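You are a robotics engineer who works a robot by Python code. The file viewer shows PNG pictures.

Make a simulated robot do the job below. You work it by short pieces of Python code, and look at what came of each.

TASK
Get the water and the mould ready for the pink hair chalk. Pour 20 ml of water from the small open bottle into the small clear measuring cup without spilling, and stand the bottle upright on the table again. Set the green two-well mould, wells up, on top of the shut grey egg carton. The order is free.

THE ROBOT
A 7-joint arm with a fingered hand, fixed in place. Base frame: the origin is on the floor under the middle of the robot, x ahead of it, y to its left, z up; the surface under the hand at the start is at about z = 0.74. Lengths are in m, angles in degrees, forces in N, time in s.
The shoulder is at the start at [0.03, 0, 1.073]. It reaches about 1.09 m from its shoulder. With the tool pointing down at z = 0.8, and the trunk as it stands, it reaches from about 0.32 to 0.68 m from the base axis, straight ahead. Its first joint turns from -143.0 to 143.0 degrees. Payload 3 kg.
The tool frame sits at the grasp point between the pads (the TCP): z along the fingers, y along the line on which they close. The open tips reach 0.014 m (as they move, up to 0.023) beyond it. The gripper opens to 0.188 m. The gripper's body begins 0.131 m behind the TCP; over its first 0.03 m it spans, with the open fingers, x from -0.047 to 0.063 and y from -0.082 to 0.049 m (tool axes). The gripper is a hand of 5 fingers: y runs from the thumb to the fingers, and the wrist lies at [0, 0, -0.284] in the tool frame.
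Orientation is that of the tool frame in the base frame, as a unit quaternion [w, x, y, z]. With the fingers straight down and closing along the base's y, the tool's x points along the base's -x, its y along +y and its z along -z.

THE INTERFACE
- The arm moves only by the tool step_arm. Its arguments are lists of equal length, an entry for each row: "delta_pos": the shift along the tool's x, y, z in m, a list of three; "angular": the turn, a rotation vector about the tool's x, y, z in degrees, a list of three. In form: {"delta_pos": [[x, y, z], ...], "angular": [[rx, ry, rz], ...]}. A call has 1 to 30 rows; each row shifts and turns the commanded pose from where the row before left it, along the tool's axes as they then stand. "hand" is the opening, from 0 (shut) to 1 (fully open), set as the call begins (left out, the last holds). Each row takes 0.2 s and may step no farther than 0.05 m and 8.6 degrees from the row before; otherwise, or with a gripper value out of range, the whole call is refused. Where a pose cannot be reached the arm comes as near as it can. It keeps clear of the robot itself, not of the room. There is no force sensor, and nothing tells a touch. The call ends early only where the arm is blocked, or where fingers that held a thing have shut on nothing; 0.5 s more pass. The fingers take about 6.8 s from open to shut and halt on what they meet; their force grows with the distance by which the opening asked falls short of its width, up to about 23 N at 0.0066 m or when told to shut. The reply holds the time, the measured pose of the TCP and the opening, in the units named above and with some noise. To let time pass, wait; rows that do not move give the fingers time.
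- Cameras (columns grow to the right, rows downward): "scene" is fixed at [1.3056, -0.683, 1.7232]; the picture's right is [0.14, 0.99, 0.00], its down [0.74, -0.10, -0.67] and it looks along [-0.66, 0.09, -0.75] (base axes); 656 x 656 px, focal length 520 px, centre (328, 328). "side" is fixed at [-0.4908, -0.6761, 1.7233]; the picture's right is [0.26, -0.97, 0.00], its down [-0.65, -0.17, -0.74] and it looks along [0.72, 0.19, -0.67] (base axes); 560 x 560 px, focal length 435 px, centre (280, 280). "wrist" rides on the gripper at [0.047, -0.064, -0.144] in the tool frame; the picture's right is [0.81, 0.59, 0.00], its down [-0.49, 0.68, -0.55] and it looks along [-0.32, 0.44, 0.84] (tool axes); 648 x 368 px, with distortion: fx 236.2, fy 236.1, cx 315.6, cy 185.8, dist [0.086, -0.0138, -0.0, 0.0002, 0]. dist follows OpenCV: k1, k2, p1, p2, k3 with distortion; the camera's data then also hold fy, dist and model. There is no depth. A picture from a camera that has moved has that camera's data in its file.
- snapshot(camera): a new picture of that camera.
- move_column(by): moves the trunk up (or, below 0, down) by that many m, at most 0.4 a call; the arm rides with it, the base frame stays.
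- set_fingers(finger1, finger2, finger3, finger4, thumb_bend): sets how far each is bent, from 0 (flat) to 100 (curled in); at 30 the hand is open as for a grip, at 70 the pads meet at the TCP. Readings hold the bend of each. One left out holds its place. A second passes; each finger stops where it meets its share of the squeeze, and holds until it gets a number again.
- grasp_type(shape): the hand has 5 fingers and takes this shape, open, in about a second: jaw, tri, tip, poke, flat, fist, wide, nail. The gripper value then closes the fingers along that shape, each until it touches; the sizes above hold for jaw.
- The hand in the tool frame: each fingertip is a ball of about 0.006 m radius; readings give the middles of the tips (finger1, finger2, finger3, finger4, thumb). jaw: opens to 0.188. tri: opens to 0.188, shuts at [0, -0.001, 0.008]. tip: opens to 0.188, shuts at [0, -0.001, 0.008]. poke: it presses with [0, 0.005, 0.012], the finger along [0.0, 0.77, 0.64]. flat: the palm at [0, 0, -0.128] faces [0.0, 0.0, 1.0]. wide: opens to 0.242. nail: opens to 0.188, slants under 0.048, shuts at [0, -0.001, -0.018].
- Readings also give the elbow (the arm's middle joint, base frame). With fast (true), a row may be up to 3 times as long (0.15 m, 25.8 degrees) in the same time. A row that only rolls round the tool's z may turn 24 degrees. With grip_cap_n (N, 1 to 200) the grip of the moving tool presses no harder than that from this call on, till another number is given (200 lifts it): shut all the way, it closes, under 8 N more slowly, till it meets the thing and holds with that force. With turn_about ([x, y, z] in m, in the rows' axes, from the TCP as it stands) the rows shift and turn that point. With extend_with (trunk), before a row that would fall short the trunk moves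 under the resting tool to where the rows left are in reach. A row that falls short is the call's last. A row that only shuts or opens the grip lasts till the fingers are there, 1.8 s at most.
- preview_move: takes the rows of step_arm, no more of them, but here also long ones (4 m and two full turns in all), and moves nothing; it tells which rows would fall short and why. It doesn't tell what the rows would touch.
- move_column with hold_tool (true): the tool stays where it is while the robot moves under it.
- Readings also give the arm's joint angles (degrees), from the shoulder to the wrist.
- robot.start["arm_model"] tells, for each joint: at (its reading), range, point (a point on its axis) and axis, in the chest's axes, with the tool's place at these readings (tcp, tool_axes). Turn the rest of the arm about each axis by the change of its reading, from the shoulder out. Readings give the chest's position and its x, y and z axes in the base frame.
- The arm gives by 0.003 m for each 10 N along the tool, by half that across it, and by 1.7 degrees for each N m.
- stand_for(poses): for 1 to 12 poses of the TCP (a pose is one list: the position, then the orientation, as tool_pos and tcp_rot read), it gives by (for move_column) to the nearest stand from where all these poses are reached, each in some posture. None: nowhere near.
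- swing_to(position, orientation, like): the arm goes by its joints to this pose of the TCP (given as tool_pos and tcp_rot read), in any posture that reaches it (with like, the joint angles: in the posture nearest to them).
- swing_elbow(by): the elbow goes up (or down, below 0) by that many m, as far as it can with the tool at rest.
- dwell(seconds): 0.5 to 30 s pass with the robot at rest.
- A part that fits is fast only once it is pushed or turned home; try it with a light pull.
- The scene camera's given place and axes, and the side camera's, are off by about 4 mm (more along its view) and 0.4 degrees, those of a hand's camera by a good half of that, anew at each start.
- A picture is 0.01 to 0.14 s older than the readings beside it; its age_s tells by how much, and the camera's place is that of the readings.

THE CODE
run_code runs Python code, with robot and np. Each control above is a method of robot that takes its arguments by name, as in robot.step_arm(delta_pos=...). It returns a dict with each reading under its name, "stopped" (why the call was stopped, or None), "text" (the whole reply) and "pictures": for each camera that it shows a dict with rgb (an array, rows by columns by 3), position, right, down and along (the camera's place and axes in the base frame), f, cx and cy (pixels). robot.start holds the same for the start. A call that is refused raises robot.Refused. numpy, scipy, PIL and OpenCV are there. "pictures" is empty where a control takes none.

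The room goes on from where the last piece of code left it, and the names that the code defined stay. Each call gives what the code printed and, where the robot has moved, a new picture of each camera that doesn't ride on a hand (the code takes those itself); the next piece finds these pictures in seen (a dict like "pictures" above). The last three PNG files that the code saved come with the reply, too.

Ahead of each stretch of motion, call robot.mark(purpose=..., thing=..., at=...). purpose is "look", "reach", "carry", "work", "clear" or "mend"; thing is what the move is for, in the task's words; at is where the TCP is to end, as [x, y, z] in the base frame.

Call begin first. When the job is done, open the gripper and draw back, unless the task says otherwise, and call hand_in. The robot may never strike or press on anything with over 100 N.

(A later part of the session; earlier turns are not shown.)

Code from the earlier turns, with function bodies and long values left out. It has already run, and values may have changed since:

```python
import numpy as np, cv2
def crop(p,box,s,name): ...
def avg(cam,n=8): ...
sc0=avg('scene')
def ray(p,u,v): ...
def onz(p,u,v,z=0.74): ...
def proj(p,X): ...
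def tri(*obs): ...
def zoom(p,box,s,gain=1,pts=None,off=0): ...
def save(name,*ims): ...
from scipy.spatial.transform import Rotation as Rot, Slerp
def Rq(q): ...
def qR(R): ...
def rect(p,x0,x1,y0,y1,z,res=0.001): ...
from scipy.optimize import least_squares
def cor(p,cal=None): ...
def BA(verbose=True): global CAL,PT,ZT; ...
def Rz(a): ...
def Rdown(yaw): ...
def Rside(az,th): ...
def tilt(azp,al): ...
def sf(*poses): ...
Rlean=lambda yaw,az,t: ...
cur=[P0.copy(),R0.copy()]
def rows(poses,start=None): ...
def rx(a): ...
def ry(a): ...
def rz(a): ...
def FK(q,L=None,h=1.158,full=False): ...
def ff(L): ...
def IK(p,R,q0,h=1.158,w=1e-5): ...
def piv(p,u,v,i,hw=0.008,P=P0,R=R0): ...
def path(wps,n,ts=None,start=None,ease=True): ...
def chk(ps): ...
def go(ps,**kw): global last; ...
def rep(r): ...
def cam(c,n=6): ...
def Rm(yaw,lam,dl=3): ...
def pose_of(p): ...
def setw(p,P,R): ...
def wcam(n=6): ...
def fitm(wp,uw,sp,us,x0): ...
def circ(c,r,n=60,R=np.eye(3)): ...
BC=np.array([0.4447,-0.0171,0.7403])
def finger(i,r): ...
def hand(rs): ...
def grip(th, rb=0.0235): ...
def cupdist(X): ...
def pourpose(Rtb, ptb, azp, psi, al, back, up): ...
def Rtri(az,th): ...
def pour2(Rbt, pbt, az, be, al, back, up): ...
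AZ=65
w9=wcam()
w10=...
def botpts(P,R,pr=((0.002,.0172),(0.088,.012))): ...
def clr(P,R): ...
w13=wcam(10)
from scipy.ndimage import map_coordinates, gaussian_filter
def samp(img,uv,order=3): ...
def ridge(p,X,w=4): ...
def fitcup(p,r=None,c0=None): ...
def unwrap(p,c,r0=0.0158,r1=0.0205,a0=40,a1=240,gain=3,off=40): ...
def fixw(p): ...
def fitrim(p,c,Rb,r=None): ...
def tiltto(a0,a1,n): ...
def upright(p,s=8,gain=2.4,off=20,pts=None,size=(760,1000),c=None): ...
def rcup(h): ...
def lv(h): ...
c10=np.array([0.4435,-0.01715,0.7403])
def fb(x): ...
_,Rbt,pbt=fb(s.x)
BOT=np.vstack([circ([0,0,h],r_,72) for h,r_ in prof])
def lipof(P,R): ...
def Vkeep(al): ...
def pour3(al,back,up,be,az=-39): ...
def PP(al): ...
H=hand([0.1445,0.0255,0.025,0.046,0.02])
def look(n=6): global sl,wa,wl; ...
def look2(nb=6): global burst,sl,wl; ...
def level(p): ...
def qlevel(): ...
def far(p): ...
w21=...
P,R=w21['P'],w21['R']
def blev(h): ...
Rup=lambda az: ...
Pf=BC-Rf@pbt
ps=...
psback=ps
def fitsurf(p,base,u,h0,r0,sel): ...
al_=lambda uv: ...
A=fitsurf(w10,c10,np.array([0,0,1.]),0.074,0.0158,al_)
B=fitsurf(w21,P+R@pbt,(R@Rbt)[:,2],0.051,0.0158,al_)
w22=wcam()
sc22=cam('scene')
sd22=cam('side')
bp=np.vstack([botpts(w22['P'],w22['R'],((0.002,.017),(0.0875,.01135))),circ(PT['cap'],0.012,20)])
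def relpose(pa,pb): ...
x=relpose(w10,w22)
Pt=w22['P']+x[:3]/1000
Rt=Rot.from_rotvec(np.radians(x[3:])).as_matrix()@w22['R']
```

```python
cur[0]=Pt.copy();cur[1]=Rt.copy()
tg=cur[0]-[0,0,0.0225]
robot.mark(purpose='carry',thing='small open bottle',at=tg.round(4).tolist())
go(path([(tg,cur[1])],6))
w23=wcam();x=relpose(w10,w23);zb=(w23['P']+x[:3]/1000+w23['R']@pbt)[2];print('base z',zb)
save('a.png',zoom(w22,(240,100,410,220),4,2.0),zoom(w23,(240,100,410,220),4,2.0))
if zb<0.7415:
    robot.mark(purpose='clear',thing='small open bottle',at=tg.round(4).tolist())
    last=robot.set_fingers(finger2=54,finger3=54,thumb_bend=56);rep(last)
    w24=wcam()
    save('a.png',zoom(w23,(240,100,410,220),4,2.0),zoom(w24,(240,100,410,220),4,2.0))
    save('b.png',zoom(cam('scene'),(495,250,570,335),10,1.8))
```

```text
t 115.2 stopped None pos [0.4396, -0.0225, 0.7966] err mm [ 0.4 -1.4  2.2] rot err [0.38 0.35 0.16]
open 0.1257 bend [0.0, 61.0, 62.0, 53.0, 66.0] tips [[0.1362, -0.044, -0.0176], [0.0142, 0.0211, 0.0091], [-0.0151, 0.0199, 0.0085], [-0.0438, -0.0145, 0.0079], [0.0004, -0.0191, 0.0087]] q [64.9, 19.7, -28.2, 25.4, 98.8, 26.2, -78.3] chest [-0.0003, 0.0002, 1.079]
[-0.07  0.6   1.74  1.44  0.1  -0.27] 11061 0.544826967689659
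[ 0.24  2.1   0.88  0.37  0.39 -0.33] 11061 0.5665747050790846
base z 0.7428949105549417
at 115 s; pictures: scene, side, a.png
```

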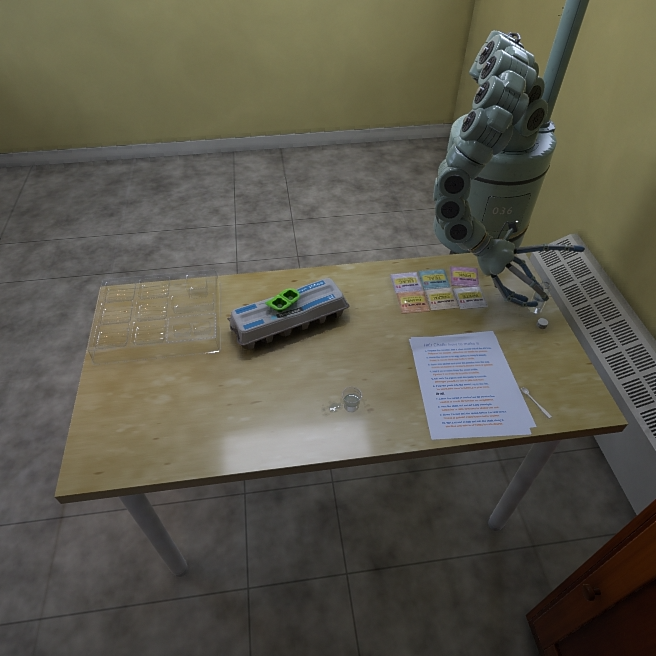

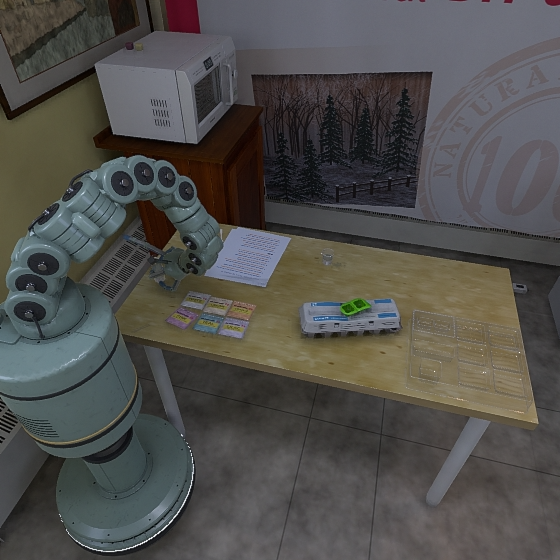

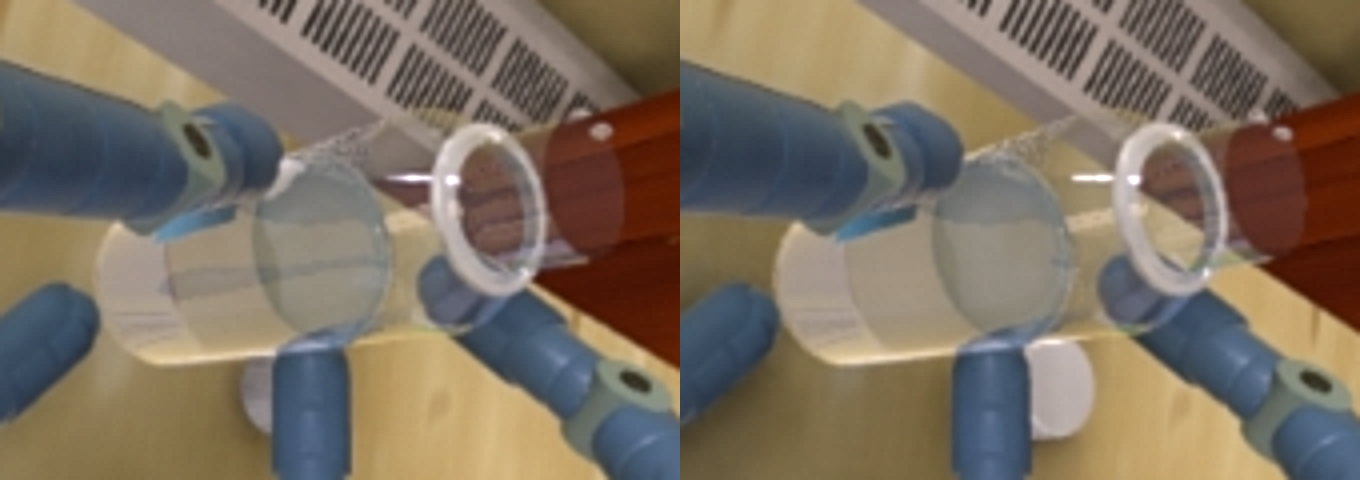

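```python
tg=cur[0]-[0,0,0.0022]
robot.mark(purpose='carry',thing='small open bottle',at=tg.round(4).tolist())
go(path([(tg,cur[1])],2))
w24=wcam()
robot.mark(purpose='clear',thing='small open bottle',at=tg.round(4).tolist())
last=robot.set_fingers(finger2=54,finger3=54,thumb_bend=56);rep(last)
w25=wcam()
save('a.png',*[zoom(p,(250,100,410,220),3,2.0) for p in (w23,w24,w25)])
save('b.png',zoom(cam('scene'),(495,250,570,335),10,1.8))
```

```text
t 115.7 stopped None pos [0.4395, -0.0225, 0.7961] err mm [ 0.3 -1.4  3.9] rot err [ 0.23  0.32 -0.07]
open 0.1257 bend [0.0, 61.0, 62.0, 53.0, 66.0] tips [[0.1362, -0.044, -0.0176], [0.0142, 0.0211, 0.0091], [-0.0151, 0.0199, 0.0085], [-0.0438, -0.0145, 0.0079], [0.0004, -0.0191, 0.0087]] q [64.8, 19.7, -28.2, 25.4, 98.9, 26.2, -78.4] chest [-0.0004, 0.0002, 1.079]
t 117.0 stopped None pos [0.4391, -0.0204, 0.7936] err mm [-0.1  0.7  1.4] rot err [ 0.23  0.32 -0.07]
open 0.1236 bend [0.0, 55.0, 56.0, 53.0, 58.0] tips [[0.1362, -0.044, -0.0176], [0.0234, 0.0329, 0.0075], [-0.0232, 0.0309, 0.0076], [-0.0438, -0.0145, 0.0079], [0.0, -0.0346, 0.008]] q [64.9, 19.8, -28.2, 25.3, 98.8, 26.1, -78.3] chest [-0.0003, 0.0002, 1.079]
at 117 s; pictures: scene, side, a.png, b.png
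```

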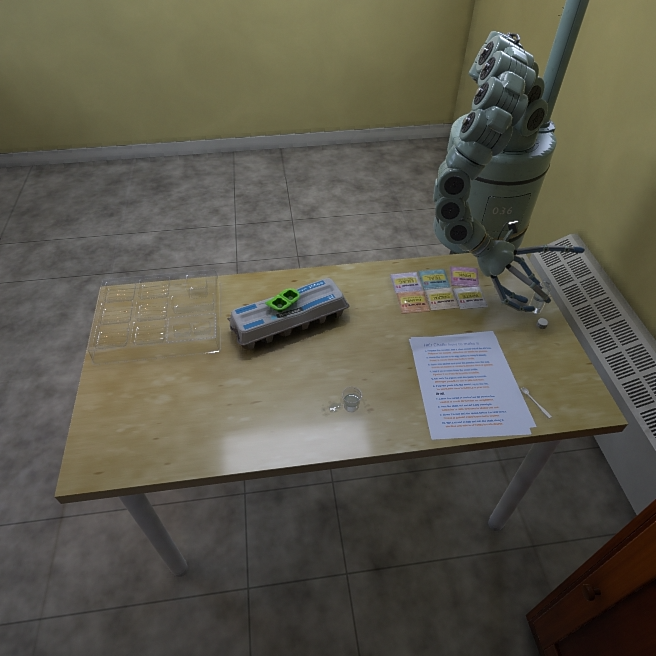

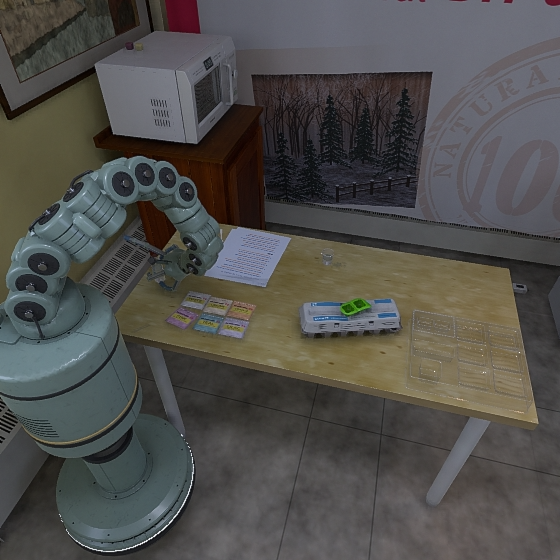

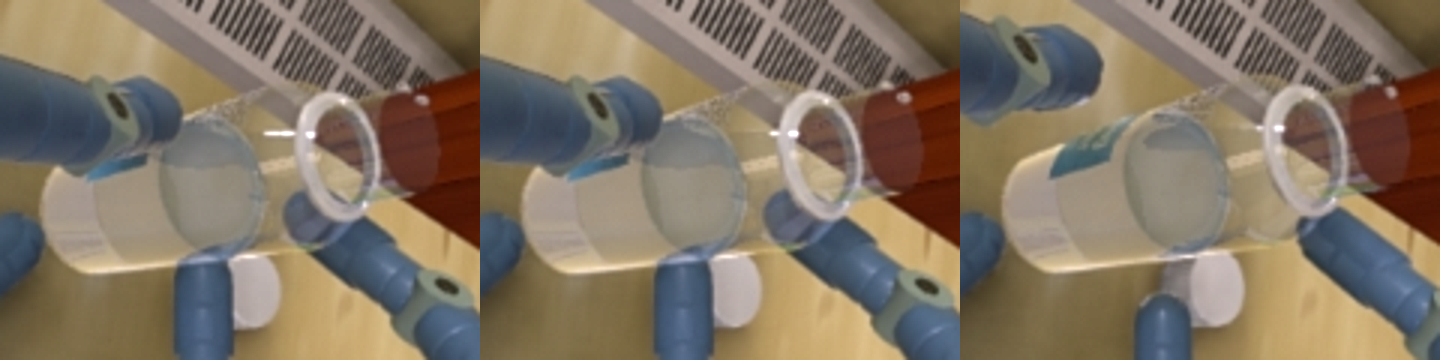

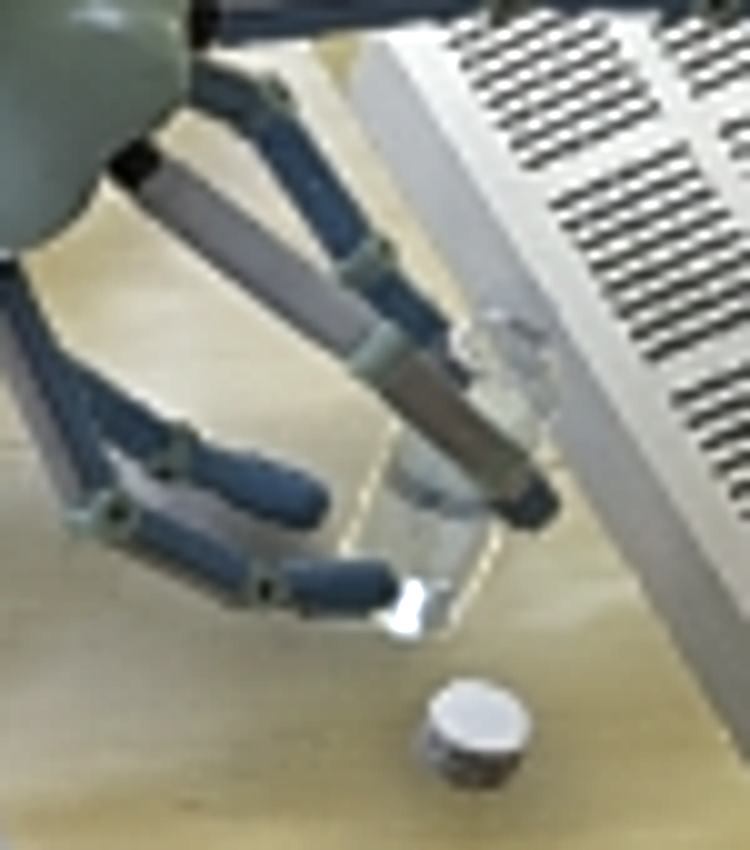

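```python
cur[0]=np.array(last['tool_pos']);cur[1]=Rq(last['tcp_rot'])
p0=cur[0].copy();Rr=cur[1].copy()
e1=p0+Rz(AZ)@[-0.06,0,0.055];e2=p0+Rz(AZ)@[-0.12,-0.01,0.19]
ps1=path([(p0+Rz(AZ)@[-0.03,0,0.022],Rr),(e1,Rr)],5);ps2=path([(e2,Rr)],16,start=(e1,Rr),ease=False)
if chk(ps1+ps2):
    robot.mark(purpose='clear',thing='small open bottle',at=e2.round(4).tolist())
    go(ps1);go(ps2,hand=1.0)
scF=cam('scene',8);sdF=cam('side',8);wF=wcam()
bp=np.vstack([circ(BC+[0,0,h],r_,30) for h,r_ in [(0.002,.017),(0.0875,.0114)]])
save('a.png',zoom(cor(scF),(315,378,385,425),11,1.9,lv(0.0225),30),zoom(cor(scF),(515,272,565,335),9,2.2,bp,20))
save('b.png',zoom(scF,(220,265,360,365),5,1.6),zoom(sdF,(285,280,415,350),6,1.6))
save('c.png',np.clip(np.abs(scF['rgb'].astype(int)-sc0['rgb'])*4,0,255).astype(np.uint8),zoom(wF,(100,30,500,330),2,1.5))
```

```text
max step 0.0216 0.0
every row is in reach
fingertips at the last pose, as now bent (base frame): [[0.384, -0.058, 1.104], [0.437, -0.13, 0.999], [0.424, -0.154, 0.96], [0.378, -0.146, 0.943], [0.37, -0.114, 0.979]]
t 118.5 stopped None pos [0.4139, -0.0761, 0.8495] err mm [ 0.2 -1.3  0.9] rot err [-0.32  0.22  0.07]
open 0.1234 bend [0.0, 54.0, 54.0, 53.0, 56.0] tips [[0.1362, -0.044, -0.0176], [0.0254, 0.0348, 0.0073], [-0.0263, 0.0356, 0.0082], [-0.0438, -0.0145, 0.0079], [0.0004, -0.0387, 0.0079]] q [73.4, 16.7, -28.7, 24.6, 90.6, 29.0, -73.6] chest [-0.0005, -0.0009, 1.0785]
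t 122.3 stopped None pos [0.3984, -0.135, 0.9833] err mm [ 1.  -1.6 -0.3] rot err [-0.1   0.06  0.11]
open 0.1879 bend [0.0, 30.0, 30.0, 0.0, 30.0] tips [[0.1397, -0.0454, -0.0187], [0.059, 0.0809, 0.0082], [-0.0589, 0.0803, 0.0073], [-0.138, -0.0451, -0.0177], [-0.0001, -0.0991, 0.0082]] q [81.6, 11.7, -25.1, 21.9, 78.2, 34.5, -60.7] chest [0.0011, -0.0007, 1.082]
at 122 s; pictures: scene, side, a.png, b.png, c.png
```

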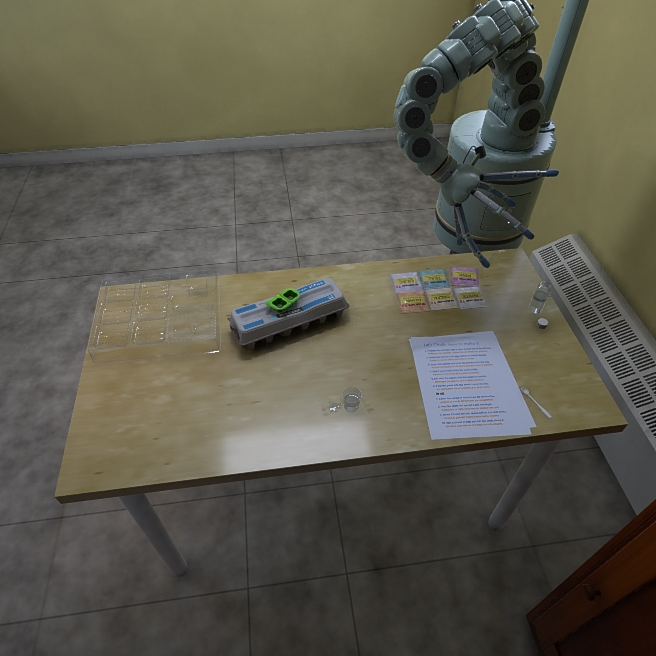

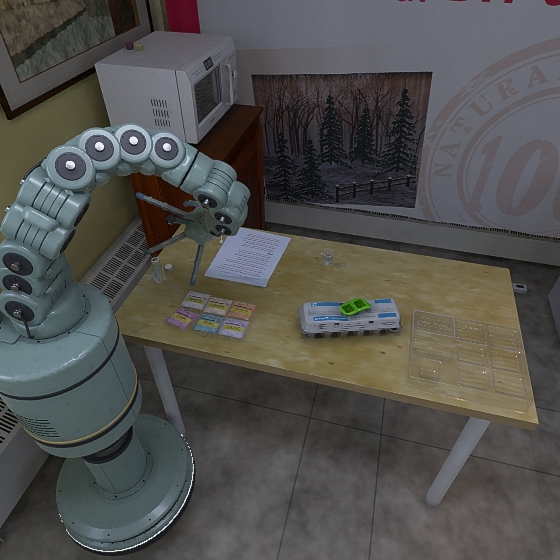

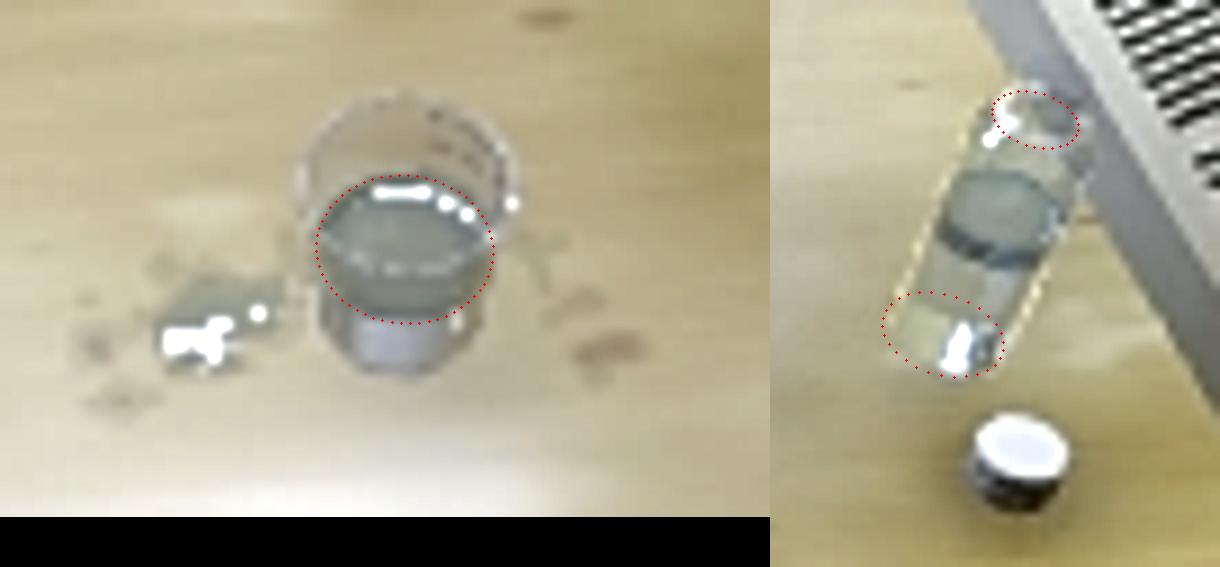

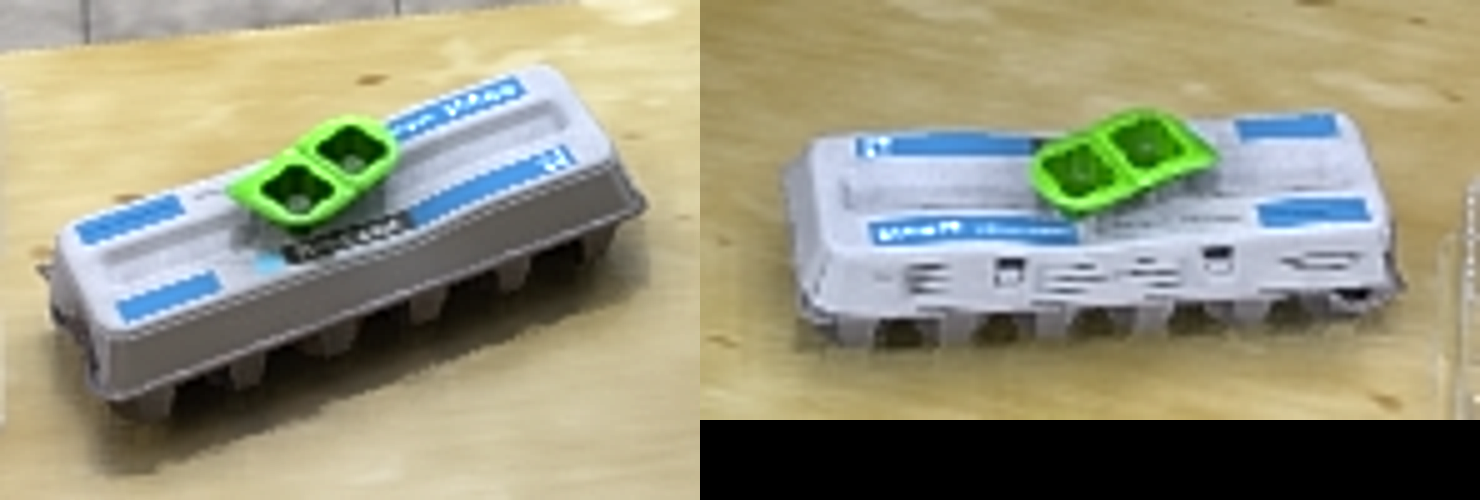

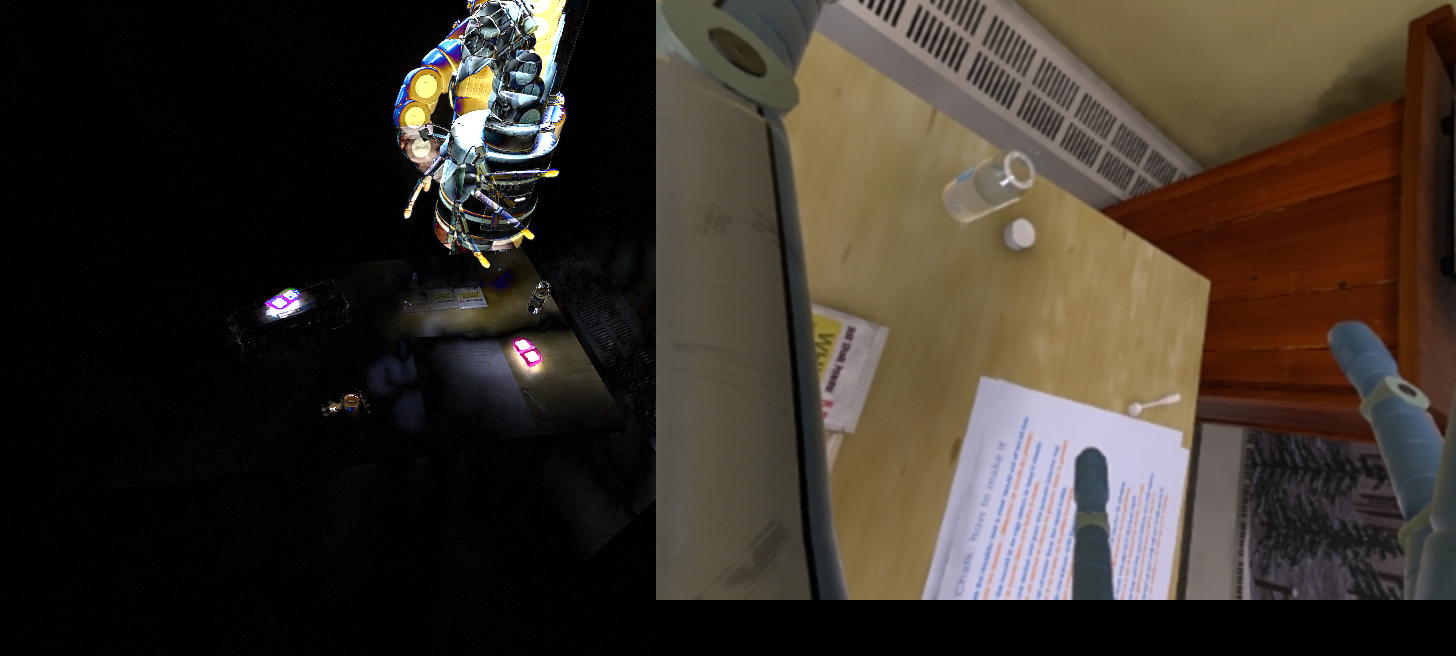

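Request:
hand_in()

```text
Handed in.
```

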